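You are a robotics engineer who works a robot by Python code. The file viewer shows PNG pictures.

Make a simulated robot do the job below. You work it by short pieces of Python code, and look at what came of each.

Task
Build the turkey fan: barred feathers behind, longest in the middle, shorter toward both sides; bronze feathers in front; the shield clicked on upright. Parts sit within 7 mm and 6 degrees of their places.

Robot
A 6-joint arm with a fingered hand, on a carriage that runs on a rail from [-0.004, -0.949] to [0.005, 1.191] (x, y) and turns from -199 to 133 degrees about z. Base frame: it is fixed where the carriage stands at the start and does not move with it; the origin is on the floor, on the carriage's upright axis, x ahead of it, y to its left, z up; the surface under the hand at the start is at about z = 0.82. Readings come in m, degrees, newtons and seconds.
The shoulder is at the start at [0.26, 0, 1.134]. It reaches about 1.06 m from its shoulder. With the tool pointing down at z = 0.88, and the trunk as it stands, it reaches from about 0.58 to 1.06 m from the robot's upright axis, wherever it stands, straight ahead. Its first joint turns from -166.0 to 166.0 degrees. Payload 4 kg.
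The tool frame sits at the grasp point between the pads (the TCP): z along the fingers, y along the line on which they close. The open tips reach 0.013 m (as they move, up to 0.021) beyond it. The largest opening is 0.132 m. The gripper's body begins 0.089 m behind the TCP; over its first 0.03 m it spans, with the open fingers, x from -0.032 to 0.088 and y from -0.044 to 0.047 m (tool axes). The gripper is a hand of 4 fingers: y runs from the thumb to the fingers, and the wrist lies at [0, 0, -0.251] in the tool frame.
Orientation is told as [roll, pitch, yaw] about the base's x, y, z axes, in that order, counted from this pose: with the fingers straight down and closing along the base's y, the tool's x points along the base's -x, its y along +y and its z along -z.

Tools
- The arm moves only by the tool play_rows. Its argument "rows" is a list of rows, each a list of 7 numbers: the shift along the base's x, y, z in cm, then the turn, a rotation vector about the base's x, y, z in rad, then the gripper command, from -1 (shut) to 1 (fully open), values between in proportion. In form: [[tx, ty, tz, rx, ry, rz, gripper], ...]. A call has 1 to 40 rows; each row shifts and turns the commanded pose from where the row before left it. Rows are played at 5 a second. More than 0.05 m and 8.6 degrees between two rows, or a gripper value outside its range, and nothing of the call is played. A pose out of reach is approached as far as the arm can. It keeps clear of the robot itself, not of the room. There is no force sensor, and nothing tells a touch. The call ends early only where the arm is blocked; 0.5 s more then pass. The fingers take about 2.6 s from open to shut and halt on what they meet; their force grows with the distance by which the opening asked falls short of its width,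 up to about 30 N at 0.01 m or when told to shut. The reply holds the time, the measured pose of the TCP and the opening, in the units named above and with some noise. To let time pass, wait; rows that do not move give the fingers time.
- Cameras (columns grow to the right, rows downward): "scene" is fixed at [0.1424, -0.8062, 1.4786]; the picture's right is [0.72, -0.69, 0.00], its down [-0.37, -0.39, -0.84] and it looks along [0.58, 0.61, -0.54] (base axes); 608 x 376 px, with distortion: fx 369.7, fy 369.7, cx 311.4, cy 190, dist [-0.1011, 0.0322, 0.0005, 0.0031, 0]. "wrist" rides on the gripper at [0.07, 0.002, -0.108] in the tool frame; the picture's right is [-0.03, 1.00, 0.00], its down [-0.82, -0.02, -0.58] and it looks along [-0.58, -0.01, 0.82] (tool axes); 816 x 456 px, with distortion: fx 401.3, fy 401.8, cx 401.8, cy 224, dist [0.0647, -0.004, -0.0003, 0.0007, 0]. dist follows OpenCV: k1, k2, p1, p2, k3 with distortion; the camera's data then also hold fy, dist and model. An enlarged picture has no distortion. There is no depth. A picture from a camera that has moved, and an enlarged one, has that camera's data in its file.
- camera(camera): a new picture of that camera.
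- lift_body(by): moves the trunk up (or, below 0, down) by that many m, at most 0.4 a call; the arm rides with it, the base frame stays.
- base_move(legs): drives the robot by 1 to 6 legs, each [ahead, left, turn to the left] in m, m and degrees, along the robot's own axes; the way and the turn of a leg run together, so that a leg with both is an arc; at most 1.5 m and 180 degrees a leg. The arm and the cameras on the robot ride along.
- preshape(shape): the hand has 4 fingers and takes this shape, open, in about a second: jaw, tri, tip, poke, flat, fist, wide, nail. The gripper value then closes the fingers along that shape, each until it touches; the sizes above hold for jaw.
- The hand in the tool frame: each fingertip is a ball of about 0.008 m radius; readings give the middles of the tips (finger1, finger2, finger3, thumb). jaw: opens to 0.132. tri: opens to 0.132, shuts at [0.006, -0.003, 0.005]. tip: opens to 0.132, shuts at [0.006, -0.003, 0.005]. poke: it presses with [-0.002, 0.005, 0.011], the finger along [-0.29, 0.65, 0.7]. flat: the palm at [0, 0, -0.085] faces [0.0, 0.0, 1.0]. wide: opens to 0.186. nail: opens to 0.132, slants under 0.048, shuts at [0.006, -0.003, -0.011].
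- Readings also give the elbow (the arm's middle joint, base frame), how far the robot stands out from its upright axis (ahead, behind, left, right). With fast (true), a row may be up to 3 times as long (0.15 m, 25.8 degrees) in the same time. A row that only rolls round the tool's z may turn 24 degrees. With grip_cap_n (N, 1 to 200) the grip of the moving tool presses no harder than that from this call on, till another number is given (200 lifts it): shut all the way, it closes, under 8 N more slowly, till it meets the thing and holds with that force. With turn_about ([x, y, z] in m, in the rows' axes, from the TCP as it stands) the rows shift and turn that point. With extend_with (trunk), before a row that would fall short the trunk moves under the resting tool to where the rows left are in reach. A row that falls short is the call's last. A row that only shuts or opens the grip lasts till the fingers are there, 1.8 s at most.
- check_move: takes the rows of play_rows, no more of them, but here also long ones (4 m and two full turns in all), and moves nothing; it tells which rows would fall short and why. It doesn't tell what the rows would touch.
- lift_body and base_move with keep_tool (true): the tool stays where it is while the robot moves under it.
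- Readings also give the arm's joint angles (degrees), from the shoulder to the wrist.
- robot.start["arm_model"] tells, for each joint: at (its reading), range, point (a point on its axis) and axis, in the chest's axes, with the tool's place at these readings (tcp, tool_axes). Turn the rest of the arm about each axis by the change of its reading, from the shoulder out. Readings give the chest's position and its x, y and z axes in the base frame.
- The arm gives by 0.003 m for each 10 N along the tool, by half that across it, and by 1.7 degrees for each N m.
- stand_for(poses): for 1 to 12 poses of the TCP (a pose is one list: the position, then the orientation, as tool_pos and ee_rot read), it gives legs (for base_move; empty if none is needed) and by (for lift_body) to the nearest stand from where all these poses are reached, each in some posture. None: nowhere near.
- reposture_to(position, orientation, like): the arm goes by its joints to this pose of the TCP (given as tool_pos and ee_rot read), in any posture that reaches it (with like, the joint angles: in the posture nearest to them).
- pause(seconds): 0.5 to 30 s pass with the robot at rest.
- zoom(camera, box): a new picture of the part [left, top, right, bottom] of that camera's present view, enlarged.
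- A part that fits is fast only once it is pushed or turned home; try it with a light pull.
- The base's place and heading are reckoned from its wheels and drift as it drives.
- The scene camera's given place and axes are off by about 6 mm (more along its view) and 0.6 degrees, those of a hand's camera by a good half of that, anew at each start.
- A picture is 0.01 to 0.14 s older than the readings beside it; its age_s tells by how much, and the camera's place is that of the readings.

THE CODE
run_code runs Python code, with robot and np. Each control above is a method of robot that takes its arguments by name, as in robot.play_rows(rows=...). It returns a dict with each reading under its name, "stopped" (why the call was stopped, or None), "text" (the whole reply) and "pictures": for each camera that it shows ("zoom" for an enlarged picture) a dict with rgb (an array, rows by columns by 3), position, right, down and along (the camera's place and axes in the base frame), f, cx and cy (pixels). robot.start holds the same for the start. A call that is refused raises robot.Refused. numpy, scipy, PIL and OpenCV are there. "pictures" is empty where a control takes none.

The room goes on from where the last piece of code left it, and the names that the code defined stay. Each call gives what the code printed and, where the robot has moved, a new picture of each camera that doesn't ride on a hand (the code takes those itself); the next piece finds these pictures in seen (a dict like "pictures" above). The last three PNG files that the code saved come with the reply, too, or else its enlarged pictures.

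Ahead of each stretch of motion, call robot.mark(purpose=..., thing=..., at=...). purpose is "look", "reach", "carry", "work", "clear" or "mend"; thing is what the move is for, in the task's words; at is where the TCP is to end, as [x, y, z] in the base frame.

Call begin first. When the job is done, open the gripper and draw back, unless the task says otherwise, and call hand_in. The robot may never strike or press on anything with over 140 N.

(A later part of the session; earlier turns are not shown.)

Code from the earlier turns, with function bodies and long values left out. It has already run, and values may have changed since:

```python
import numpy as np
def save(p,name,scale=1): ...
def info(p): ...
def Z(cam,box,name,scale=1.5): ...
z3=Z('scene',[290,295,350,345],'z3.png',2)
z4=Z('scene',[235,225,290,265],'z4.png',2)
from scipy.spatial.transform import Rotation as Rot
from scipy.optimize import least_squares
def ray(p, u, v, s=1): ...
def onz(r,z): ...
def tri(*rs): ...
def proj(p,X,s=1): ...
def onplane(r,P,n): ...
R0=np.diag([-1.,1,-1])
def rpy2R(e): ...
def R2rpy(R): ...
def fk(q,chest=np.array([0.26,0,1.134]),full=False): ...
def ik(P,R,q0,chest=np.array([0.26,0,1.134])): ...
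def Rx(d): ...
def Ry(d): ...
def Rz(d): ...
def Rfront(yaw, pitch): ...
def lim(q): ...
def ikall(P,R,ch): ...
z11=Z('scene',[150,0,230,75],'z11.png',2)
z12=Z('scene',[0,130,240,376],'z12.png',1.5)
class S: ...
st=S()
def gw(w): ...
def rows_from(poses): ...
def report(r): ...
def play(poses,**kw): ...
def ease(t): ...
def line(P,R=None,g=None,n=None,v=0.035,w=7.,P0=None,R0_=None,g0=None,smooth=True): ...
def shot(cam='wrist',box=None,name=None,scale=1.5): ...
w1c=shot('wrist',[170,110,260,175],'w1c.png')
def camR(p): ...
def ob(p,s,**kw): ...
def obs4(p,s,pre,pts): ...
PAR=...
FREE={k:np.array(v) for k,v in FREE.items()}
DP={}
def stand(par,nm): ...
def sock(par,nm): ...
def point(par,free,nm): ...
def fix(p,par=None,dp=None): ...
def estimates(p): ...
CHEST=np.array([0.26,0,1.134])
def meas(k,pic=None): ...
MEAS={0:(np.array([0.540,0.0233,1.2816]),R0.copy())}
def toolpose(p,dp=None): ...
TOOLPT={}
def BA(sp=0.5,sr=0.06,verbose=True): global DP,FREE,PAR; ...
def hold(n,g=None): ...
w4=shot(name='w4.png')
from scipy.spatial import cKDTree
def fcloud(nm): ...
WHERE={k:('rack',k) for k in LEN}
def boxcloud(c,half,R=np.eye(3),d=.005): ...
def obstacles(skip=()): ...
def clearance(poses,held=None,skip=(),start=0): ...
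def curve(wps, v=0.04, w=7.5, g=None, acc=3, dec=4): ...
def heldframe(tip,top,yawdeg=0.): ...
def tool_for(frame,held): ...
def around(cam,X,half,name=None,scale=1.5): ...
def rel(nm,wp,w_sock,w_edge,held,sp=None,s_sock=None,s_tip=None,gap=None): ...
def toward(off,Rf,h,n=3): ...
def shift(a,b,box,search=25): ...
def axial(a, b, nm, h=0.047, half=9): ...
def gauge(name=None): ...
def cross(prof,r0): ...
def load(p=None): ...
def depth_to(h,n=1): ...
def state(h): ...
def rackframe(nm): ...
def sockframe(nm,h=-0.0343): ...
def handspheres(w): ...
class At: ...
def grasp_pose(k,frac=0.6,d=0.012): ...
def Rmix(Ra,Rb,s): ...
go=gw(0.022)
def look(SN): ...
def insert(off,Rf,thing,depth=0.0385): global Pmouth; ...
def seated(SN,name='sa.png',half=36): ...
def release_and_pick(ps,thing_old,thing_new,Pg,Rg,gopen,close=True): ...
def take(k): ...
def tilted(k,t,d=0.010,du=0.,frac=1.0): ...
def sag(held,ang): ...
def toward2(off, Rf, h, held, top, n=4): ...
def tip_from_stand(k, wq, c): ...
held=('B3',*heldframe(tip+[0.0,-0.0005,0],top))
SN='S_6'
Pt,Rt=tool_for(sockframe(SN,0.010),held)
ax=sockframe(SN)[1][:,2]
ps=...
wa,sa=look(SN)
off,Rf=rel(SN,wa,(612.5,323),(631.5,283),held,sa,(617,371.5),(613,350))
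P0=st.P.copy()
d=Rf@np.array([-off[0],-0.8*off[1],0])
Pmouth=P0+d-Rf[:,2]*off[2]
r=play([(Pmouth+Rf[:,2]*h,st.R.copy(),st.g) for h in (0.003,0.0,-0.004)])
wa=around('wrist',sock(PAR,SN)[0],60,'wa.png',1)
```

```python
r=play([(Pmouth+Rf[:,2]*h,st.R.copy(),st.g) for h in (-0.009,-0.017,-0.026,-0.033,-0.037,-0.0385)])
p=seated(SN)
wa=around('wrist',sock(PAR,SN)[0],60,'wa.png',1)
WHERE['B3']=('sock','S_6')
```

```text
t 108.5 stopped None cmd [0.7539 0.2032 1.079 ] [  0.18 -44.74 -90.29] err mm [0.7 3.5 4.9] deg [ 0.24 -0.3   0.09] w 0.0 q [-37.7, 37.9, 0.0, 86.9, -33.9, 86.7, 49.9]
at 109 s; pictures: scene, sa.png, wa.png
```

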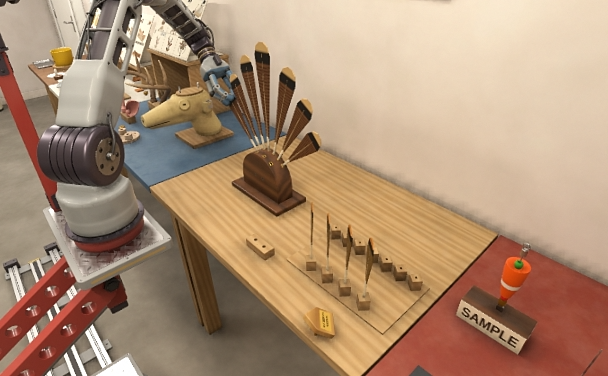

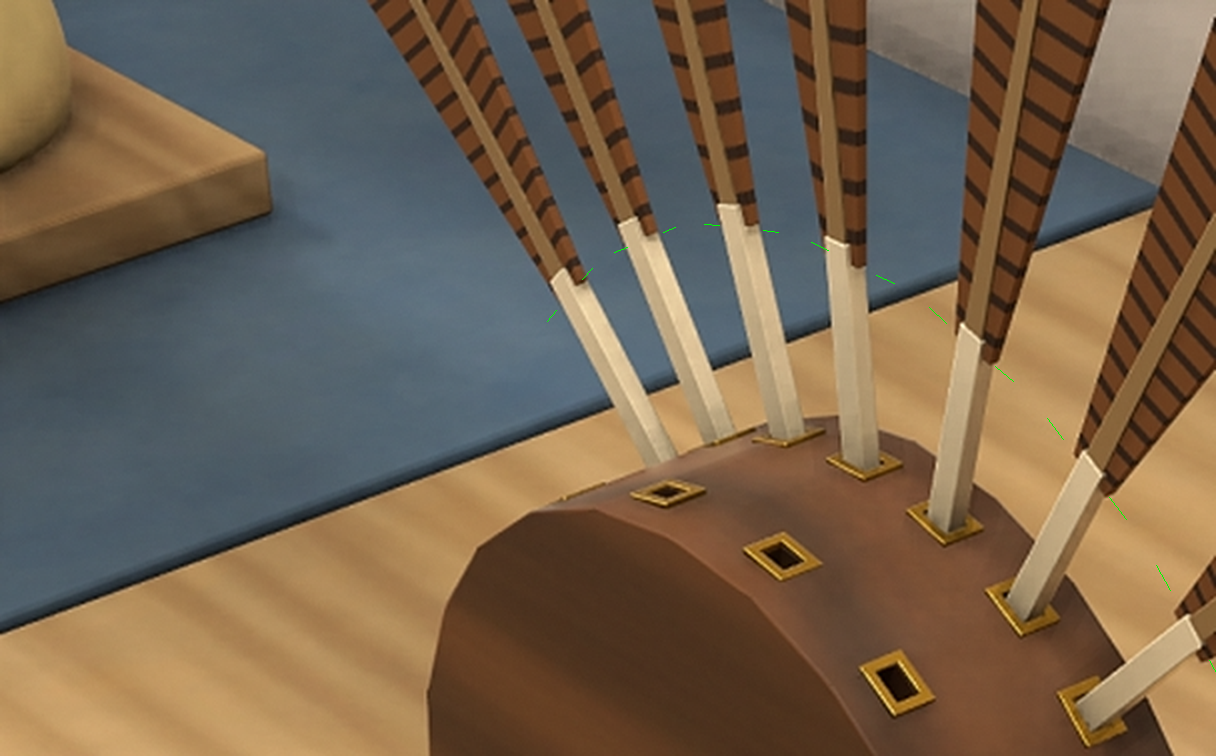

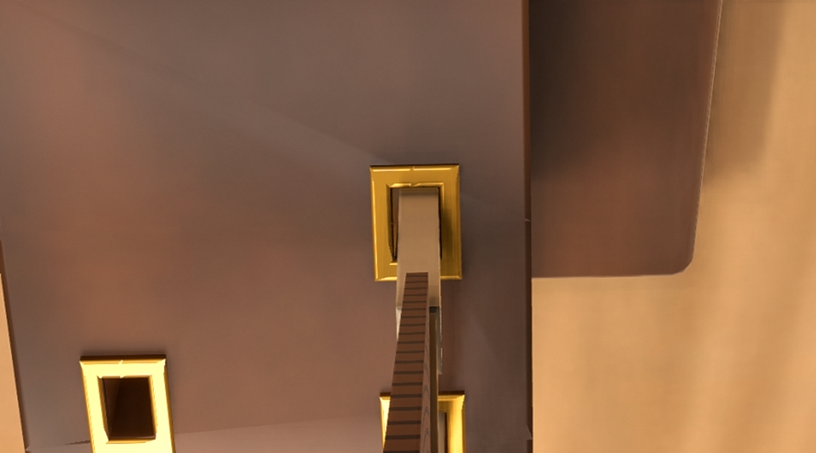

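```python
# the pinch plane as seen by the wrist camera pins its sideways offset
TOOLPT.update(m1=(np.array([0.018,0,0.005]),1.5),m2=(np.array([-0.018,0,0.005]),1.5))
P,R=toolpose(w4);pv=proj(fix(w4),[P+R@TOOLPT['m1'][0],P+R@TOOLPT['m2'][0]],1.5);print(pv)
ob(w4,1.5,m1=(582.5,pv[0,1]),m2=(586.5,pv[1,1]))
TOOLPT['m1']=(TOOLPT['m1'][0],0.4);TOOLPT['m2']=(TOOLPT['m2'][0],0.4)
BA()
U=Rz(PAR['rack'][8])[:,0];N=Rz(PAR['rack'][8])[:,1]
L=np.array([FREE[f'lab_{i}'] for i in range(4)]);print(L)
c=L.mean(0);up=(L[1]+L[2]-L[0]-L[3]);up/=np.linalg.norm(up);rt=(L[2]+L[3]-L[0]-L[1]);rt-=up*(rt@up);rt/=np.linalg.norm(rt);nf=np.cross(rt,up)
print('centre',c,'up',up,'right',rt,'normal',nf,'label',np.linalg.norm(L[1]-L[0]),np.linalg.norm(L[2]-L[1]))
SH=np.stack([rt,up,nf],1)
for p,s,pts in [(z3,2,[(403,285),(560,190),(792,265),(825,603),(570,520)]),(w1c,1.5,[(390,275),(690,335),(858,495),(520,585),(330,435)])]:
    print([(SH.T@(onplane(ray(fix(p),*q,s),c,nf)-c)*1e3).round(1) for q in pts])
for q in [(125,178),(210,360),(430,250)]: print('plate',onz(ray(fix(z12),*q,1.5),0.96))
sh1=shot('scene',[295,300,345,345],'sh1.png',2)
sh2=shot('scene',[150,20,260,120],'sh2.png',2)
```

```text
[[576.9016 228.9673]
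 [583.1072 364.819 ]]
rms 0.7100015932197866 [('B5_0', 'wrist', 1, array([-1.5,  2.7])), ('B6_0', 'wrist', 1, array([-1.5,  4.2])), ('f3a', 'scene', 2, array([ 3.8, -0.5])), ('f2a', 'scene', 2, array([-4.2, -0.4])), ('f1a', 'scene', 2, array([-3.3,  0. ])), ('m1', 'wrist', 4, array([-0.9, -0.3])), ('m2', 'wrist', 4, array([0.8, 0.2]))]
sc [ 6.5687  0.8732 -6.067  -0.2766 -0.2305  0.316 ] 
   +- [1.588  1.1689 1.4765 0.0666 0.1013 0.0732]
wc [ 2.9134  3.1036 -1.6383  0.1288 -0.3419 -0.5585] 
   +- [0.3287 0.1845 0.4602 0.0599 0.0644 0.0769]
rack [ 0.6041 -0.3313  0.8562 -0.2048  0.055   0.1298  0.0402  0.0419 49.7144  0.012 ] 
   +- [0.0003 0.0003 0.0006 0.0791 0.0001 0.0002 0.0002 0.0001 0.1129 0.    ]
mount [ 0.7512  0.0086  0.8792 -0.1529  0.0907 14.9225  0.0321 10.9301 32.8777  0.0907  0.0443  0.0181  0.0154] 
   +- [0.0004 0.0004 0.0008 0.0969 0.0006 0.1105 0.0001 0.0941 0.2487 0.0007 0.0003 0.0002 0.0007]
{0: array([-0.13,  0.46,  0.29, -0.07,  0.03, -0.01]), 1: array([-0.23,  0.68,  0.12,  0.03, -0.03, -0.05]), 2: array([ 0.4 ,  0.03, -0.41,  0.04, -0.01,  0.05]), 3: array([ 0.17, -0.12,  0.09, -0.01, -0.01,  0.02]), 4: array([ 0.63, -0.21, -0.06, -0.02, -0.05,  0.01]), 5: array([ 0.39,  0.2 ,  0.05,  0.01, -0.03, -0.  ]), 22: array([ 0.05,  0.06, -0.03,  0.  , -0.  , -0.  ]), 27: array([-0.06, -0.27, -0.04, -0.02,  0.01, -0.01]), 31: array([-0.3 , -0.18,  0.19, -0.02,  0.01, -0.02]), 35: array([-0.07,  0.13,  0.15,  0.01,  0.01,  0.01]), 36: array([ 0.09, -0.34, -0.14, -0.02, -0.01, -0.  ]), 41: array([-0.16, -0.09, -0.14, -0.  ,  0.01, -0.01]), 42: array([-0.2 , -0.08, -0.07, -0.01,  0.01,  0.01]), 45: array([-0.46,  0.19, -0.51,  0.01,  0.02, -0.01]), 46: array([-0.08, -0.34,  0.58, -0.04,  0.01, -0.  ])}
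[[ 0.5131 -0.4517  0.8509]
 [ 0.53   -0.4666  0.8383]
 [ 0.4994 -0.5009  0.8384]
 [ 0.4826 -0.4862  0.8508]]
centre [ 0.5063 -0.4763  0.8446] up [ 0.6562 -0.5771 -0.4861] right [-0.6608 -0.7505 -0.001 ] normal [ 0.3643 -0.3219  0.8739] label 0.025800522266581274 0.045948280925419596
[array([ -0.1, -44.9,  -0. ]), array([-25.8, -18.6,  -0. ]), array([-26.7,  20.1,   0. ]), array([29.1, 19.6, -0. ]), array([ 29.1, -20.3,   0. ])]
[array([ -1.8, -46.3,   0. ]), array([-29.3, -21.6,  -0. ]), array([-29.4,  18.6,   0. ]), array([26.2, 19.9, -0. ]), array([ 27.1, -20.1,   0. ])]
Traceback (most recent call last):
  File "code67", line 15, in <module>
    for q in [(125,178),(210,360),(430,250)]: print('plate',onz(ray(fix(z12),*q,1.5),0.96))
                                                                    ~~~^^^^^
  File "code11", line 66, in fix
    if p['cam']=='scene':
       ~^^^^^^^
KeyError: 'cam'
at 109 s; pictures: none, as the robot has not moved
```

```python
z12['cam']='scene';z11['cam']='scene'
for q in [(125,178),(210,360),(430,250)]: print('plate',onz(ray(fix(z12),*q,1.5),0.96))
print('pegs',[ (SH.T@(onz(ray(fix(p),*q,s),0.8255)-c)*1e3).round(1) for p,s,q in [(z3,2,(541,592)),(w1c,1.5,(687,255))]])
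print('back top corner',SH.T@(onz(ray(fix(z3),780,652,2),0.8225)-c)*1e3)
SHC=c.copy()
def tool_from_feather(X,Rf,s=0.082):
    # jaw across the feather's edges, fingers pointing at its front face, camera up
    R=np.stack([Rf[:,2],-Rf[:,0],-Rf[:,1]],1)
    return X+Rf[:,2]*s-R[:,2]*0.005,R
POS={}
for i in (0,3): POS[f'Z{i}']=tool_from_feather(stand(PAR,f'Z{i}')-[0,0,.028],Rz(PAR['rack'][8]))
P,R=POS['Z0'];POS['Z0pre']=(P-R[:,2]*0.05,R)
for j in (0,3):
    POS[f'F{j}']=tool_from_feather(*sockframe(f'F_{j}'));POS[f'F{j}pre']=tool_from_feather(*sockframe(f'F_{j}',0.012))
P,R=POS['F0'];POS['F0out']=(P-R[:,2]*0.05,R)
POS['shpick']=(SHC+nf*0.001,np.stack([up,rt,-nf],1))
POS['shins']=(np.array([0.693,0.0086,0.905]),Rfront(0,0));POS['shpre']=(np.array([0.64,0.0086,0.905]),Rfront(0,0))
print(np.linalg.det(POS['Z0'][1]),np.linalg.det(POS['shpick'][1]))
def ikc(P,R,h,y0,dz,q0):
    Q=Rz(-h);return ik(Q@(P-[0,y0,0]),Q@R,q0,np.array([0.26,0,1.134+dz]))
for h,y0,dz in [(90,-0.42,0),(70,-0.42,0),(60,-0.40,0),(60,-0.5,0),(-70,0.1,0),(-60,0.1,0)]:
    print('heading',h,'rail',y0,'shoulder',(Rz(h)@[0.26,0,0]+[0,y0,0])[:2])
    for k,(P,R) in POS.items():
        q,e=ikc(P,R,h,y0,dz,[h,40,0,110,0,80 if k=='shpick' else -60,90]);print('   ',k,q,e,lim(q))
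print(robot.stand_for(poses=[[*map(float,P),*map(float,R2rpy(R))] for P,R in POS.values()])['text'])
sh1=shot('scene',[295,300,345,345],'sh1.png',2)
sh2=shot('scene',[140,0,260,110],'sh2.png',2)
```

```text
plate [0.1548 0.1678 0.96  ]
plate [ 0.1487 -0.1821  0.96  ]
plate [ 0.3451 -0.1763  0.96  ]
pegs [array([ 19.2,  -8.9, -26.8]), array([-18.2,  -8.6, -26.7])]
back top corner [ 27.5777  20.8681 -13.6544]
1.0 1.0000000000000002
heading 90 rail -0.42 shoulder [ 0.   -0.16]
    Z0 [ 90.8  63.4   0.  120.9  39.6 -93.3  92.8] 0.0 True
    Z3 [112.7  63.7   0.  115.6  17.6 -89.4  89.8] 0.0 True
    Z0pre [ 85.9  63.5   0.  126.5  44.9 -97.1  97. ] 0.0 True
    F0 [ 78.5  53.    0.  116.3  11.9 -79.5 120.7] 0.0 True
    F0pre [ 81.5  47.6   0.  118.8   8.9 -76.5 120.8] 0.0 True
    F3 [ 62.2  55.4   0.  107.   29.1 -74.5  48.7] 0.0 True
    F3pre [ 59.8  51.4   0.  106.3  32.3 -70.9  45.4] 0.0 True
    F0out [ 77.1  51.3   0.  124.5  13.1 -86.  121.9] 0.0 True
    shpick [123.6  65.5   0.   63.9   3.9  79.4  96.1] 0.0 True
    shins [ 69.1  65.1   0.  110.1  21.  -85.5  88.3] 0.0 True
    shpre [ 66.5  64.2   0.  118.2  23.5 -92.2  90.9] 0.0 True
heading 70 rail -0.42 shoulder [ 0.0889 -0.1757]
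    Z0 [  68.2   64.6    0.   133.8   43.6 -103.5  102.5] 0.0 True
    Z3 [  95.9   63.7    0.   128.9   14.7 -102.2   93.2] 0.0 True
    Z0pre [  61.4   66.1    0.   138.3   51.5 -105.8  108.9] 0.0 True
    F0 [ 53.6  50.7   0.  129.9  16.5 -90.6 123. ] 0.0 True
    F0pre [ 57.2  44.5   0.  132.8  13.  -87.4 122.3] 0.0 True
    F3 [ 35.2  52.3   0.  119.1  35.3 -83.   52.2] 0.0 True
    F3pre [ 32.7  47.7   0.  118.3  38.3 -78.9  48.5] 0.0 True
    F0out [ 51.2  50.4   0.  137.2  19.1 -97.2 125.4] 0.0 True
    shpick [106.9  56.1   0.   86.1   2.4  66.9  93. ] 0.0 True
    shins [ 42.4  64.1   0.  122.1  27.7 -95.5  92.9] 0.0 True
    shpre [  38.4   64.5    0.   128.9   32.3 -101.4   97.1] 0.0 True
heading 60 rail -0.4 shoulder [ 0.13   -0.1748]
    Z0 [  58.1   66.4    0.   139.1   45.1 -108.6  107.8] 0.0 True
    Z3 [  89.3   64.6    0.   133.9   11.6 -108.2   93.7] 0.0 True
    Z0pre [  50.2   68.8    0.   143.3   54.7 -109.9  115.7] 0.0 True
    F0 [ 41.8  50.4   0.  136.   18.4 -96.1 124.9] 0.0 True
    F0pre [ 45.8  43.9   0.  139.1  14.3 -92.9 123.6] 0.0 True
    F3 [ 22.1  51.3   0.  124.7  38.1 -86.9  54.7] 0.0 True
    F3pre [ 19.5  46.3   0.  123.8  41.1 -82.5  50.7] 0.0 True
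    F0out [  38.9   50.9    0.   143.    21.9 -102.9  128. ] 0.0 True
    shpick [99.3 53.2  0.  93.3  1.2 62.7 91.3] 0.0 True
    shins [  29.5   64.4    0.   127.5   31.  -100.2   96.1] 0.0 True
    shpre [  24.7   65.5    0.   133.6   36.9 -105.5  101.3] 0.0 True
heading 60 rail -0.5 shoulder [ 0.13   -0.2748]
    Z0 [  38.6   65.4    0.   136.5   63.5 -100.2  109.5] 0.0 True
    Z3 [  71.3   66.2    0.   138.5   31.3 -111.4  102.5] 0.0 True
    Z0pre [ 29.5  66.4   0.  139.1  72.5 -98.1 114.2] 0.0 True
    F0 [ 27.8  50.7   0.  129.4  32.3 -90.1 122.9] 0.0 True
    F0pre [ 31.   44.5   0.  133.3  29.1 -88.1 121.8] 0.0 True
    F3 [ 12.8  53.7   0.  113.1  48.1 -81.2  47.4] 0.0 True
    F3pre [ 10.9  49.8   0.  111.4  50.8 -77.9  42.7] 0.0 True
    F0out [ 23.5  50.4   0.  135.8  36.8 -94.9 126.6] 0.0 True
    shpick [ 91.1  48.6   0.  105.1   6.1  55.1  95.5] 0.0 True
    shins [ 17.7  64.2   0.  118.5  42.3 -92.   91.8] 0.0 True
    shpre [ 12.4  64.1   0.  124.3  47.9 -95.7  96.2] 0.0 True
heading -70 rail 0.1 shoulder [ 0.0889 -0.1443]
    Z0 [ -66.2   64.6    0.   133.7   37.9 -104.6  101.1] 0.0 True
    Z3 [ -39.7   63.5    0.   126.8   10.2 -100.1   91.8] 0.0 True
    Z0pre [ -72.3   66.3    0.   138.7   45.4 -108.1  107.5] 0.0 True
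    F0 [-81.9  50.6   0.  131.1  12.  -91.6 123.2] 0.0 True
    F0pre [-78.1  44.4   0.  133.7   8.3 -88.2 122.6] 0.0 True
    F3 [-101.5   51.8    0.   122.    31.8  -84.7   53.8] 0.0 True
    F3pre [-104.2   46.9    0.   121.4   34.9  -80.4   50.5] 0.0 True
    F0out [-83.7  50.5   0.  138.6  14.  -98.7 125.1] 0.0 True
    shpick [-30.9  58.    0.   81.4   1.2  69.6  91.6] 0.0 True
    shins [-93.4  64.1   0.  124.1  23.7 -97.6  93.3] 0.0 True
    shpre [ -97.    64.9    0.   131.    27.9 -104.1   97.4] 0.0 True
heading -60 rail 0.1 shoulder [ 0.13   -0.1252]
    Z0 [ -51.8   66.3    0.   138.8   34.6 -111.   103.9] 0.0 True
    Z3 [ -23.5   63.9    0.   130.2    3.9 -104.1   91. ] 0.0 True
    Z0pre [ -58.1   69.1    0.   143.7   43.3 -115.1  111.8] 0.0 False
    F0 [-70.1  50.4   0.  137.8  10.4 -98.1 124.4] 0.0 True
    F0pre [-65.9  43.8   0.  140.5   6.1 -94.2 123.3] 0.0 True
    F3 [-92.2  50.7   0.  129.3  32.3 -90.   57.1] 0.0 True
    F3pre [-95.2  45.2   0.  128.9  35.5 -85.2  53.7] 0.0 True
    F0out [ -71.9   51.3    0.   145.    12.5 -106.   126.4] 0.0 True
    shpick [-17.3  56.2   0.   85.9  -0.7  67.   89. ] 0.0 True
    shins [ -83.2   64.8    0.   130.6   24.  -104.2   96.2] 0.0 True
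    shpre [ -87.3   66.6    0.   137.    29.4 -110.8  101.3] 0.0 True
solution.py:74: UserWarning: Gimbal lock detected. Setting third angle to zero since it is not possible to uniquely determine all angles.
legs: [[-0.0015, -0.3788, 0.0]]
by: 0.1
at 109 s; pictures: scene, sh1.png, sh2.png
```

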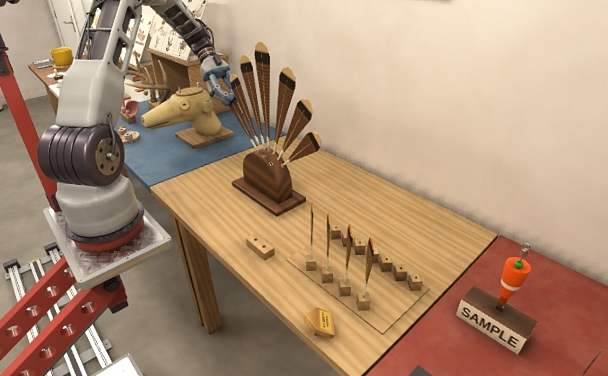

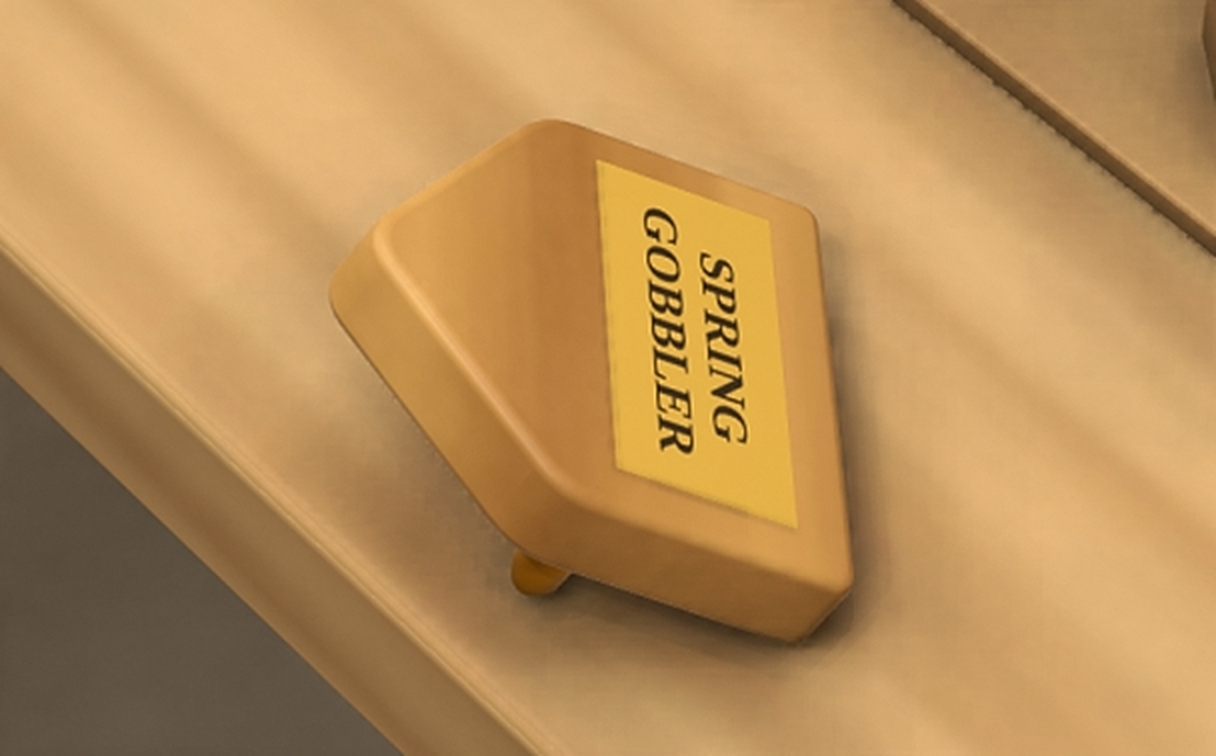

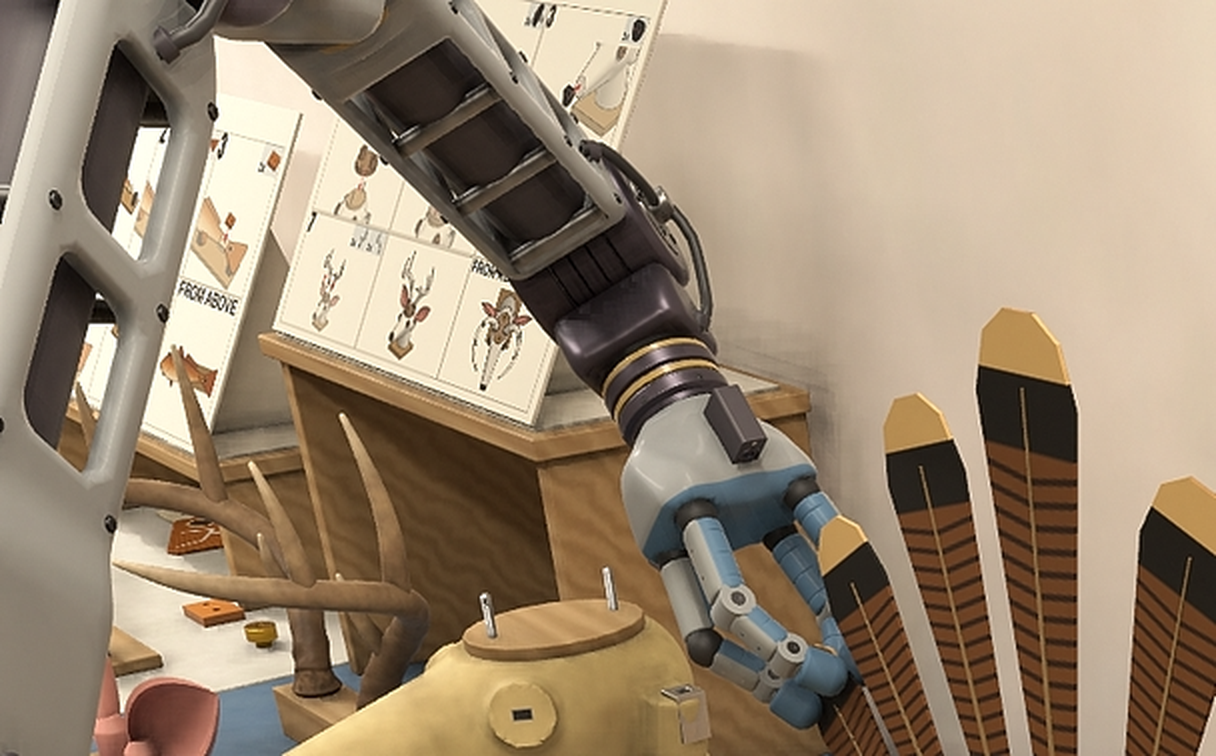

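```python
import warnings; warnings.filterwarnings('ignore')
def fkc(q,h,y0):
    P,R=fk(q);return Rz(h)@P+[0,y0,0],Rz(h)@R
H_,Y_=80,-0.42
for k,(P,R) in POS.items(): print(k,*ikc(P,R,H_,Y_,0,[H_,40,0,110,0,80 if k=='shpick' else -60,90]))
Ptr=np.array([0.56,0.20,1.15]);Rtr=Rz(-150)@Ry(20)@R0
print('travel z axis',Rtr[:,2],ik(Ptr,Rtr,st.last['joint angles']))
qa,e=ikc(Ptr+[0,Y_,0],Rtr,H_,Y_,0,[80,20,0,90,0,60,60]);print(qa,e)
P,R=POS['Z0'];Pb=P-R[:,2]*0.065+[0,0,0.02];Rb=R@Ry(8)
print(Rb[:,2],R2rpy(Rb))
qb,e=ikc(Pb,Rb,H_,Y_,0,[80,60,0,120,40,-90,90]);print(qb,e)
path=[(*fkc(qa+(qb-qa)*s,H_,Y_),gw(0.03)) for s in np.linspace(0,1,21)]
print(np.array([p[0] for p in path[::2]]))
with At(path[0]): clearance(path[1:])
ax=Rf[:,2];Ra=st.R.copy()
with At((st.P,st.R,go)):
    ps=curve([(st.P+ax*0.042,Ra),([0.68,0.235,1.135],Rmix(Ra,Rtr,0.3)),(Ptr,Rtr)],v=0.04)
    clearance(ps)
print(robot.check_move(rows=rows_from(ps))['text'])
```

```text
Z0 [ 80.2  63.6   0.  127.7  40.6 -98.6  97.3] 0.0
Z3 [104.7  63.3   0.  122.4  15.7 -95.5  91.6] 0.0
Z0pre [  74.6   64.4    0.   132.8   47.  -101.9  102.5] 0.0
F0 [ 66.8  51.5   0.  123.6  13.4 -85.2 121.7] 0.0
F0pre [ 70.1  45.8   0.  126.2  10.2 -82.1 121.5] 0.0
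F3 [ 49.3  53.6   0.  113.8  31.5 -79.2  50.6] 0.0
F3pre [ 46.8  49.2   0.  113.1  34.6 -75.3  47.2] 0.0
F0out [ 65.   50.5   0.  131.4  15.1 -91.8 123.4] 0.0
shpick [115.4  60.5   0.   75.5   3.1  73.   94.3] 0.0
shins [ 56.5  64.3   0.  116.8  23.5 -91.   90.4] 0.0
shpre [ 53.3  64.1   0.  124.1  26.9 -97.4  93.7] 0.0
travel z axis [ 0.2962  0.171  -0.9397] (array([-34.8, -14. ,   0. , 136.6,  -2.7,  37.5,  96.7]), 0.0)
[ 92.7   9.4   0.  111.7  18.9  45.6  35.6] 0.0
[ 0.7554 -0.6403  0.1392] [180.      82.     -40.2856]
[  73.    67.     0.   132.5   51.1 -110.8  105.2] 0.0
[[ 0.5596 -0.2203  1.1496]
 [ 0.6076 -0.2224  1.1003]
 [ 0.6435 -0.2292  1.0533]
 [ 0.6666 -0.2407  1.0096]
 [ 0.6767 -0.256   0.9711]
 [ 0.6744 -0.273   0.94  ]
 [ 0.6615 -0.2894  0.9181]
 [ 0.6401 -0.302   0.9068]
 [ 0.6129 -0.3076  0.9061]
 [ 0.5826 -0.303   0.9147]
 [ 0.5508 -0.2861  0.9298]]
20 rows; [(('hand', 'Z0'), -7, 15), (('hand', 'stands'), 23, 14), (('hand', 'block'), 32, 18), (('hand', 'Z1'), 40, 15)]
17 rows; [(('hand', 'B3'), 8, 1), (('hand', 'B1'), 20, 3)]
every row is in reach
fingertips at the last pose, as now bent (base frame): [[0.579, 0.204, 1.153], [0.549, 0.187, 1.141], [0.544, 0.197, 1.14], [0.574, 0.214, 1.154]]
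at 109 s; pictures: scene
```

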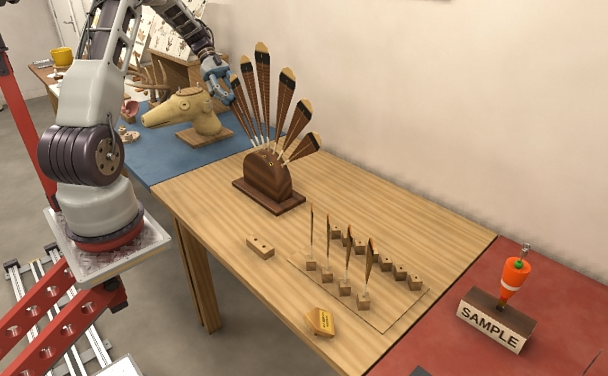

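```python
Pm=np.array([0.55,-0.22,1.03]);Rm=Rfront(-22,35)
qm,e=ikc(Pm,Rm,H_,Y_,0,[80,40,0,130,30,-50,90]);print(qm,e,R2rpy(Rm))
path=[(*fkc(qa+(qm-qa)*s,H_,Y_),gw(0.03)) for s in np.linspace(0,1,21)]
print(np.array([p[0] for p in path[::4]]))
with At(path[0]): clearance(path[1:])
robot.mark(purpose='clear',thing='other shortest barred feather',at=Ptr.tolist())
play([(st.P.copy(),st.R.copy(),go)])
r=play([(p,R_,go+(gw(0.05)-go)*np.clip((i-5)/8,0,1)) for i,(p,R_,g_) in enumerate(ps)])
robot.mark(purpose='reach',thing='bronze feather',at=POS['Z0'][0].tolist())
r=robot.base_move(legs=[[-0.0018,-0.42,0]]);print(r['text'])
```

```text
[ 76.2  18.3   0.  145.5  33.1 -40.8  79.3] 0.0 [  0.  55. 158.]
[[ 0.5596 -0.2203  1.1496]
 [ 0.5815 -0.208   1.1068]
 [ 0.5907 -0.2021  1.0717]
 [ 0.5877 -0.2031  1.046 ]
 [ 0.5734 -0.2099  1.0313]
 [ 0.5497 -0.2203  1.0298]]
20 rows; []
t 109.9 stopped None cmd [0.7539 0.2032 1.079 ] [  0.18 -44.74 -90.29] err mm [-0.3 -0.4  0.2] deg [-0.06 -0.09  0.18] w 0.0238 q [-37.6, 38.2, 0.0, 87.2, -34.0, 86.6, 49.8]
t 113.8 stopped None cmd [0.56 0.2  1.15] [   0.   20. -150.] err mm [-0.7  1.   0.9] deg [ 0.08  0.05 -0.17] w 0.0506 q [-34.8, -14.1, 0.0, 136.6, -2.6, 37.6, 96.7]
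time: 116.4
tool_pos: [0.5595, -0.2195, 1.1495]
ee_rot: [-0.1, 20.1, -150.4]
width: 0.0506
shape: jaw
fingertips: [[0.0186, 0.0334, 0.0051], [-0.0179, 0.0334, 0.0049], [-0.018, -0.0332, 0.0053], [0.019, -0.033, 0.0053]]
joint angles: [-34.8, -14.1, 0.0, 136.6, -2.6, 37.6, 96.7]
elbow: [0.206, -0.457, 1.5544]
trunk travel left (down, up): [-0.45, 0.178]
robot x, y, heading: [-0.0003, -0.417, -0.3]
stands out: [0.609, 0.3, 1.839, 0.761]
chest position: [0.2584, -0.4193, 1.1344]
chest axes: [[1.0, -0.0048, 0.0], [0.0048, 1.0, 0.0], [0.0, 0.0, 1.0]]
at 116 s; pictures: scene
```

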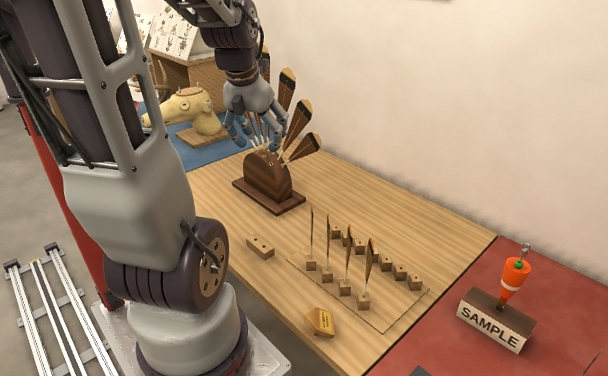

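```python
r=robot.base_move(legs=[[0,0,80]],keep_tool=True);print(r['text'])
```

```text
time: 128.0
tool_pos: [0.5582, -0.2179, 1.1522]
ee_rot: [0.1, 20.0, -150.0]
width: 0.0506
shape: jaw
fingertips: [[0.0186, 0.0334, 0.0051], [-0.0179, 0.0334, 0.0049], [-0.018, -0.0332, 0.0053], [0.019, -0.033, 0.0053]]
joint angles: [92.7, 9.2, 0.0, 111.7, 18.8, 45.6, 35.6]
elbow: [0.1462, -0.1871, 1.5454]
trunk travel left (down, up): [-0.45, 0.178]
robot x, y, heading: [-0.0003, -0.4168, 79.9]
stands out: [1.834, 0.772, 0.442, 0.57]
chest position: [0.0434, -0.1615, 1.1345]
chest axes: [[0.1745, 0.9847, 0.0], [-0.9847, 0.1745, 0.0], [0.0, 0.0, 1.0]]
at 128 s; pictures: scene
```

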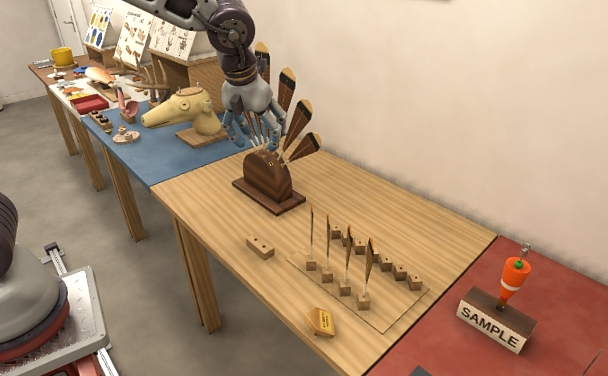

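```python
CH2=np.array(r['chest position']);RC2=Rz(np.degrees(np.arctan2(0.9847,0.1745)));K2=len(st.log)+1
def fk2(q):
    P,R=fk(q,np.zeros(3));return CH2+RC2@P,RC2@R
def ik2(P,R,q0): return ik(RC2.T@(P-CH2),RC2.T@R,q0,np.zeros(3))
def meas(k,pic=None):
    r=robot.start if k==0 else st.log[k-1][2]
    P1,R1=fk2(r['joint angles']) if k>=K2 else fk(r['joint angles'],CHEST)
    P2,R2=np.array(r['tool_pos']),rpy2R(r['ee_rot'])
    return 0.8*P1+0.2*P2,Rot.from_matrix([R1,R2]).mean([0.8,0.2]).as_matrix()
def sync(r,P=None,R=None):
    st.last=r;st.log.append((None,None,{k:v for k,v in r.items() if k!='pictures'}))
    Pm_,Rm_=meas(len(st.log));st.P=Pm_ if P is None else np.array(P,float);st.R=Rm_ if R is None else R;report(r)
sync(r);print(fk2(r['joint angles'])[0],r['tool_pos'])
w20=shot(name='w.png')
for Pm,Rm in [([0.58,-0.2,1.0],Rfront(-20,30)),([0.585,-0.23,1.02],Rfront(-25,15)),([0.57,-0.22,1.0],Rfront(-25,10))]:
    qm,e=ik2(np.array(Pm),Rm,[80,40,0,130,30,-50,90]);print(qm,e,R2rpy(Rm))
    qa=np.array(r['joint angles'])
    path=[(*fk2(qa+(qm-qa)*s),gw(0.05)) for s in np.linspace(0,1,21)]
    print(np.array([p[0] for p in path[::5]]).round(3).tolist());clearance(path[1:])
```

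```text
t 128.0 stopped None cmd [ 0.5577 -0.2184  1.1519] [   0.16   20.01 -149.96] err mm [0.5 0.5 0.3] deg [ 0.04  0.03 -0.03] w 0.0506 q [92.7, 9.2, 0.0, 111.7, 18.8, 45.6, 35.6]
[ 0.5576 -0.2185  1.1518] [0.5582, -0.2179, 1.1522]
[ 73.8  27.9   0.  142.8  29.1 -51.8  84.8] 0.0 [  0.  60. 160.]
[[0.558, -0.219, 1.152], [0.596, -0.206, 1.085], [0.611, -0.2, 1.035], [0.604, -0.199, 1.005], [0.58, -0.2, 1.0]]
20 rows; []
[ 73.9  34.8   0.  143.9  31.2 -73.9  89.3] 0.0 [  0.  75. 155.]
[[0.558, -0.219, 1.152], [0.612, -0.216, 1.076], [0.631, -0.222, 1.025], [0.62, -0.23, 1.005], [0.585, -0.23, 1.02]]
20 rows; []
[ 71.3  42.2   0.  145.2  33.2 -86.2  94.1] 0.0 [  0.  80. 155.]
[[0.558, -0.219, 1.152], [0.618, -0.215, 1.061], [0.635, -0.221, 1.0], [0.615, -0.228, 0.979], [0.57, -0.22, 1.0]]
20 rows; []
at 128 s; pictures: w.png
```

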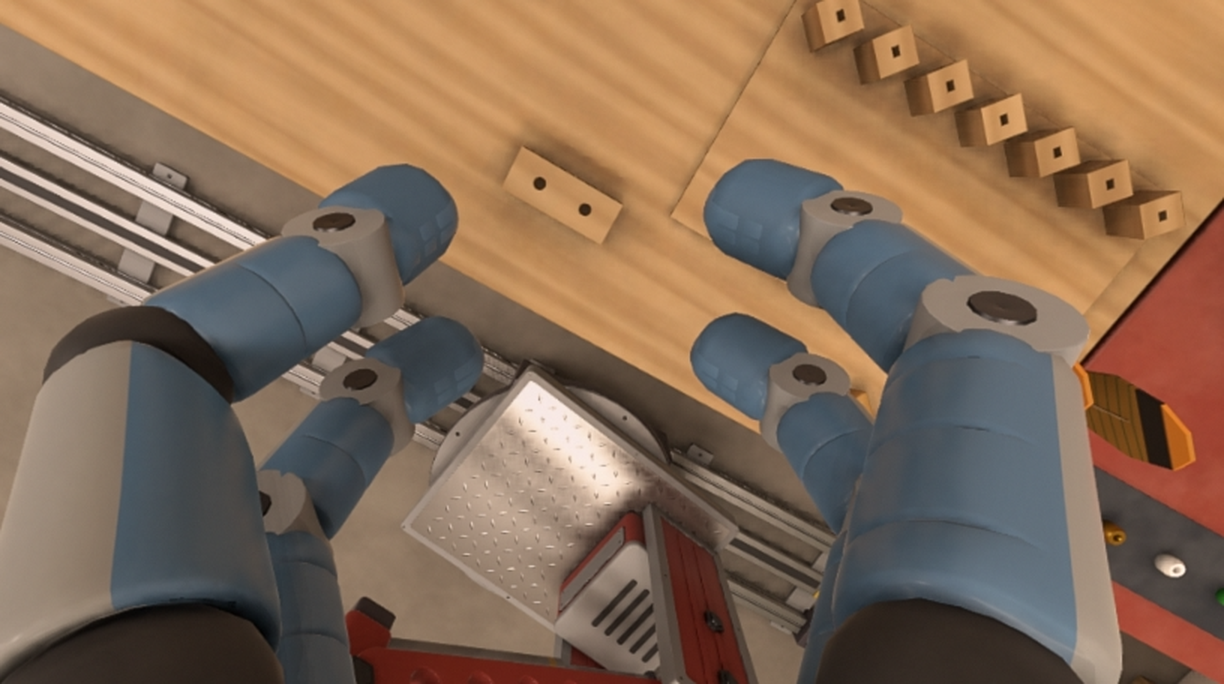

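```python
w20a=shot('wrist',[520,0,800,170],'wa.png')
print(proj(fix(w20a),[stand(PAR,f'B{i}') for i in range(7)],1.5))
w20b=shot('wrist',[320,85,470,175],'wb.png',1)
for c_ in [(522,146),(623,205),(601,243),(503,186)]: print('block',onz(ray(fix(w20),*c_,1.5),0.847))
print('block scene',[onz(ray(fix(z4),*q,2),0.847) for q in [(298,256),(482,154),(831,427),(645,539)]],onz(ray(fix(z4),654,665,2),0.822))
```

```text
[[ 235.0068   44.4957]
 [ 378.7844  139.4619]
 [ 518.5525  231.7798]
 [ 654.4764  321.5586]
 [ 786.7125  408.9016]
 [ 915.409   493.9066]
 [1040.7061  576.6663]]
block [ 0.5707 -0.1518  0.847 ]
block [ 0.5706 -0.2313  0.847 ]
block [ 0.54   -0.2307  0.847 ]
block [ 0.5409 -0.1523  0.847 ]
block scene [array([ 0.5368, -0.1552,  0.847 ]), array([ 0.5689, -0.1546,  0.847 ]), array([ 0.5688, -0.234 ,  0.847 ]), array([ 0.5369, -0.2344,  0.847 ])] [ 0.5382 -0.2322  0.822 ]
at 128 s; pictures: wa.png, wb.png
```

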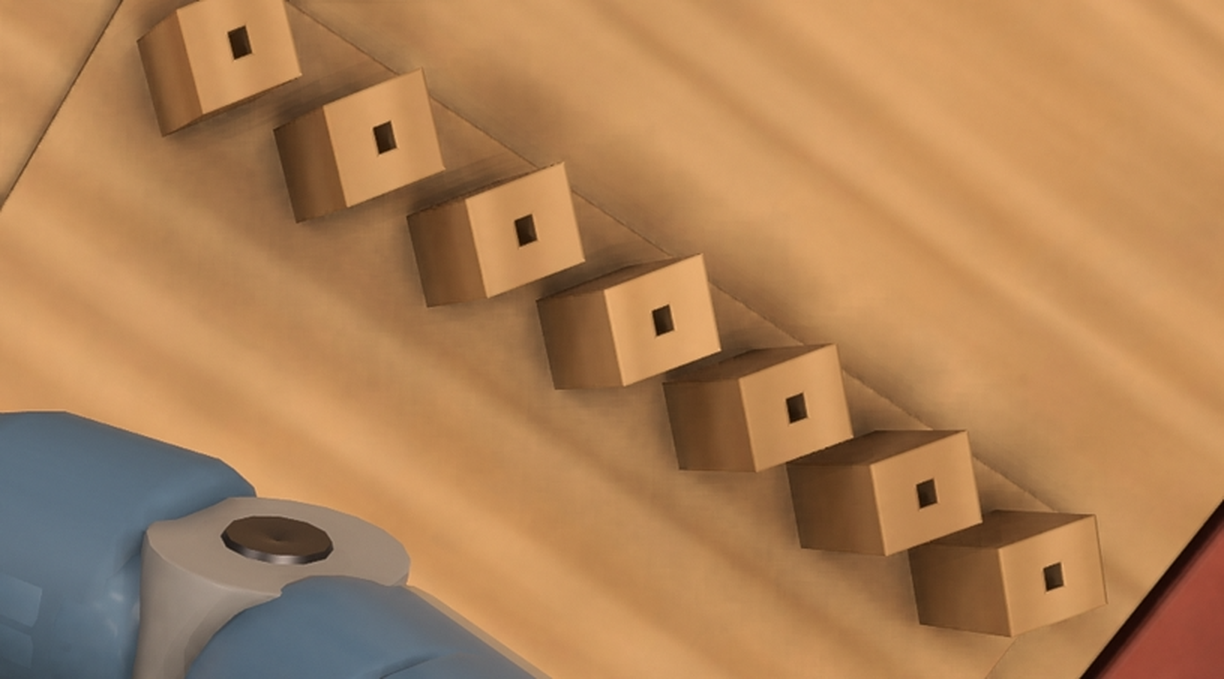

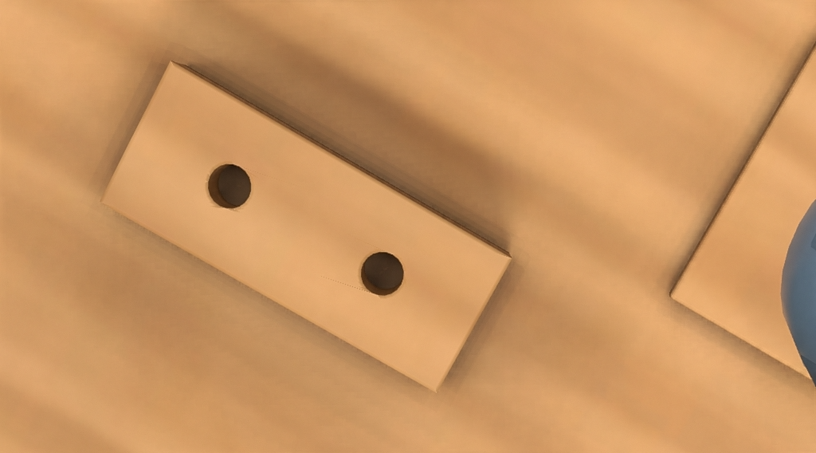

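```python
OBS2=[]
def ob2(p,s,X,uv): OBS2.append((p,np.array(X,float),(uv[0]+.5)/s-.5,(uv[1]+.5)/s-.5))
for i,q in enumerate([(239,43),(384.5,137.5),(525.5,230),(663,320),(796,408),(926,493),(1053,576)]): ob2(w20a,1.5,stand(PAR,f'B{i}'),q)
ob2(w20b,1,FREE['plA'],(671,295))
BO=np.zeros(4)   # true = Rz(yaw)*(believed - chest) + chest + shift
def b2t(P,R,bo=None):
    bo=BO if bo is None else bo;Q=Rz(bo[3]);return Q@(P-CH2)+CH2+bo[:3]*1e-3,Q@R
def t2b(P,R):
    Q=Rz(-BO[3]);return Q@(P-CH2-BO[:3]*1e-3)+CH2,Q@R
_meas_b=meas
def meas(k,pic=None):
    return b2t(*_meas_b(k)) if k>=K2 else _meas_b(k)
def fitbase():
    global BO
    ks=sorted({o[0]['k'] for o in OBS2});mb={k:_meas_b(k) for k in ks}
    def f(x):
        res=[]
        for j,k in enumerate(ks): MEAS[k]=b2t(*mb[k],x[:4])
        dp={k:x[4+6*j:10+6*j] for j,k in enumerate(ks)}
        for p,X,u,v in OBS2: res+=list((proj(fix(p,PAR,dp),X)[0]-[u,v])/1.5)
        res+=list(x[:4]/[5,5,0.7,0.5])+list(x[4:]/np.tile([.6,.6,.6,.07,.07,.07],len(ks)))
        return np.array(res)
    s=least_squares(f,np.r_[BO,np.zeros(6*len(ks))]);f(s.x)
    Pb,Rb=t2b(st.P,st.R);BO=s.x[:4];st.P,st.R=b2t(Pb,Rb)
    for k in list(MEAS):
        if k>=K2: MEAS[k]=meas(k)
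    for j,k in enumerate(ks): DP[k]=s.x[4+6*j:10+6*j]
    print('base offset',BO,'rms',np.sqrt((s.fun[:2*len(OBS2)]**2).mean())*1.5,{k:DP[k].round(2) for k in ks[-2:]})
def rows_from(poses):
    rows=[];P,R=st.P,st.R;Q=Rz(-BO[3])
    for p,r,g in poses:
        rows.append([*map(float,Q@(p-P)*100),*map(float,Q@Rot.from_matrix(r@R.T).as_rotvec()),float(g)]);P,R=p,r
    return rows
def report(r):
    P,R=meas(len(st.log));d=P-st.P
    print('t',r['time'],'stopped',r['stopped'],'cmd',st.P,'err mm',(d*1000).round(1),'deg',np.degrees(Rot.from_matrix(R@st.R.T).as_rotvec()).round(2),'w',r['width'],'q',r['joint angles'])
def ikt(P,R,q0): return ik2(*t2b(P,R),q0)
def repost(P,R,q):
    Pb,Rb=t2b(np.array(P,float),R)
    r=robot.reposture_to(position=[float(x) for x in Pb],orientation=[float(x) for x in R2rpy(Rb)],like=[float(x) for x in q]);sync(r,P,R);return r
fitbase()
_obst=obstacles
def obstacles(skip=()):
    O=_obst(skip);O['block']=cKDTree(boxcloud(np.array([.554,-.194,.835]),np.array([.016,.04,.013])));return O
Pm=np.array([0.585,-0.235,0.985]);Rm=Rfront(-30,15)
qm,e=ikt(Pm,Rm,[80,40,0,130,30,-50,90]);print(qm,e)
qa=np.array(st.last['joint angles'])
path=[(*b2t(*fk2(qa+(qm-qa)*s)),gw(0.05)) for s in np.linspace(0,1,21)]
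print(np.array([p[0] for p in path[::5]]).round(3).tolist());clearance(path[1:])
```

```text
base offset [-0.0736  1.234  -0.8617 -0.0823] rms 0.5904742184843729 {52: array([-0.  ,  0.02, -0.63,  0.06,  0.03, -0.  ])}
[ 71.9  41.    0.  141.1  37.7 -76.7  91.3] 0.0
[[0.557, -0.218, 1.151], [0.619, -0.211, 1.067], [0.64, -0.218, 1.005], [0.625, -0.231, 0.975], [0.585, -0.235, 0.985]]
20 rows; [(('hand', 'Z0'), 39, 16)]
at 128 s; pictures: none, as the robot has not moved
```

```python
Pm=np.array([0.585,-0.22,0.985]);qm,e=ikt(Pm,Rm,qm)
r=repost(Pm,Rm,qm);print(r['text'])
Pg,Rg=tool_from_feather(stand(PAR,'Z0')-[0,0,.028],Rz(PAR['rack'][8]))
Ppre=Pg-Rg[:,2]*0.03
ps=curve([(Pg-Rg[:,2]*0.062+[0,0.01,0.012],Rmix(st.R,Rg,0.85)),(Ppre,Rg)],v=0.035)
clearance(ps);print([ikt(p,R_,qm)[0].tolist() for p,R_,g in ps[::2]])
print(Pg,robot.check_move(rows=rows_from(ps))['text'])
```

```text
t 131.6 stopped None cmd [ 0.585 -0.22   0.985] err mm [-0.5  0.  -0.3] deg [ 0.15 -0.06  0.2 ] w 0.0507 q [69.4, 41.1, 0.0, 140.9, 39.9, -76.5, 91.5]
time: 131.6
tool_pos: [0.5856, -0.2215, 0.9865]
ee_rot: [-0.6, 75.0, 149.7]
width: 0.0507
shape: jaw
fingertips: [[0.0186, 0.0334, 0.0051], [-0.0179, 0.0334, 0.0049], [-0.018, -0.0332, 0.0053], [0.019, -0.033, 0.0053]]
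joint angles: [69.4, 41.1, 0.0, 140.9, 39.9, -76.5, 91.5]
elbow: [0.3461, -0.1029, 1.4265]
trunk travel left (down, up): [-0.45, 0.178]
robot x, y, heading: [-0.0003, -0.4167, 79.8]
stands out: [1.834, 0.772, 0.442, 0.576]
chest position: [0.0435, -0.1614, 1.1345]
chest axes: [[0.1745, 0.9847, 0.0], [-0.9847, 0.1745, 0.0], [0.0, 0.0, 1.0]]
8 rows; [(('hand', 'Z0'), 29, 7), (('hand', 'block'), 33, 7), (('hand', 'stands'), 37, 7)]
[[69.2, 42.1, 0.0, 140.9, 40.7, -77.9, 92.0], [69.1, 51.3, 0.0, 140.5, 44.6, -89.9, 98.1], [73.7, 62.2, 0.0, 135.3, 46.4, -100.7, 102.5], [77.1, 63.8, 0.0, 131.2, 43.9, -100.8, 100.3]]
[ 0.6003 -0.328   0.9102] every row is in reach
fingertips at the last pose, as now bent (base frame): [[0.56, -0.337, 0.929], [0.56, -0.337, 0.893], [0.603, -0.287, 0.893], [0.603, -0.287, 0.93]]
at 132 s; pictures: scene
```

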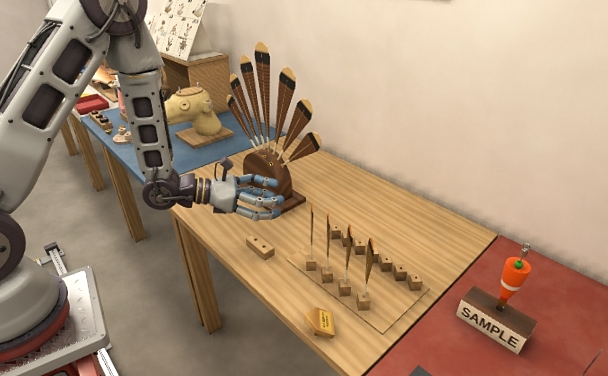

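```python
ps=curve([(Pg-Rg[:,2]*0.062+[0,0.01,0.012],Rmix(st.R,Rg,0.85)),(Ppre,Rg)],v=0.035,g=gw(0.042))
r=play(ps)
w21=shot(name='w.png')
w21a=around('wrist',stand(PAR,'Z0')+[0,0,0.025],110,'wa.png')
s21=around('scene',stand(PAR,'Z0')+[-0.03,0.03,0.04],70,'sa.png',2)
print([proj(fix(w21a),point(PAR,FREE,f'Z0_{i}'),1.5)[0] for i in range(4)])
```

```text
t 133.5 stopped None cmd [ 0.5774 -0.3086  0.9102] err mm [-0.8 -1.8  0.2] deg [0.01 0.15 0.12] w 0.0414 q [77.8, 63.8, 0.0, 130.9, 43.2, -100.7, 99.9]
[array([471.6585, 672.8414]), array([492.5554, 487.329 ]), array([756.8969, 485.2413]), array([764.2331, 670.7432])]
at 134 s; pictures: scene, w.png, wa.png, sa.png
```

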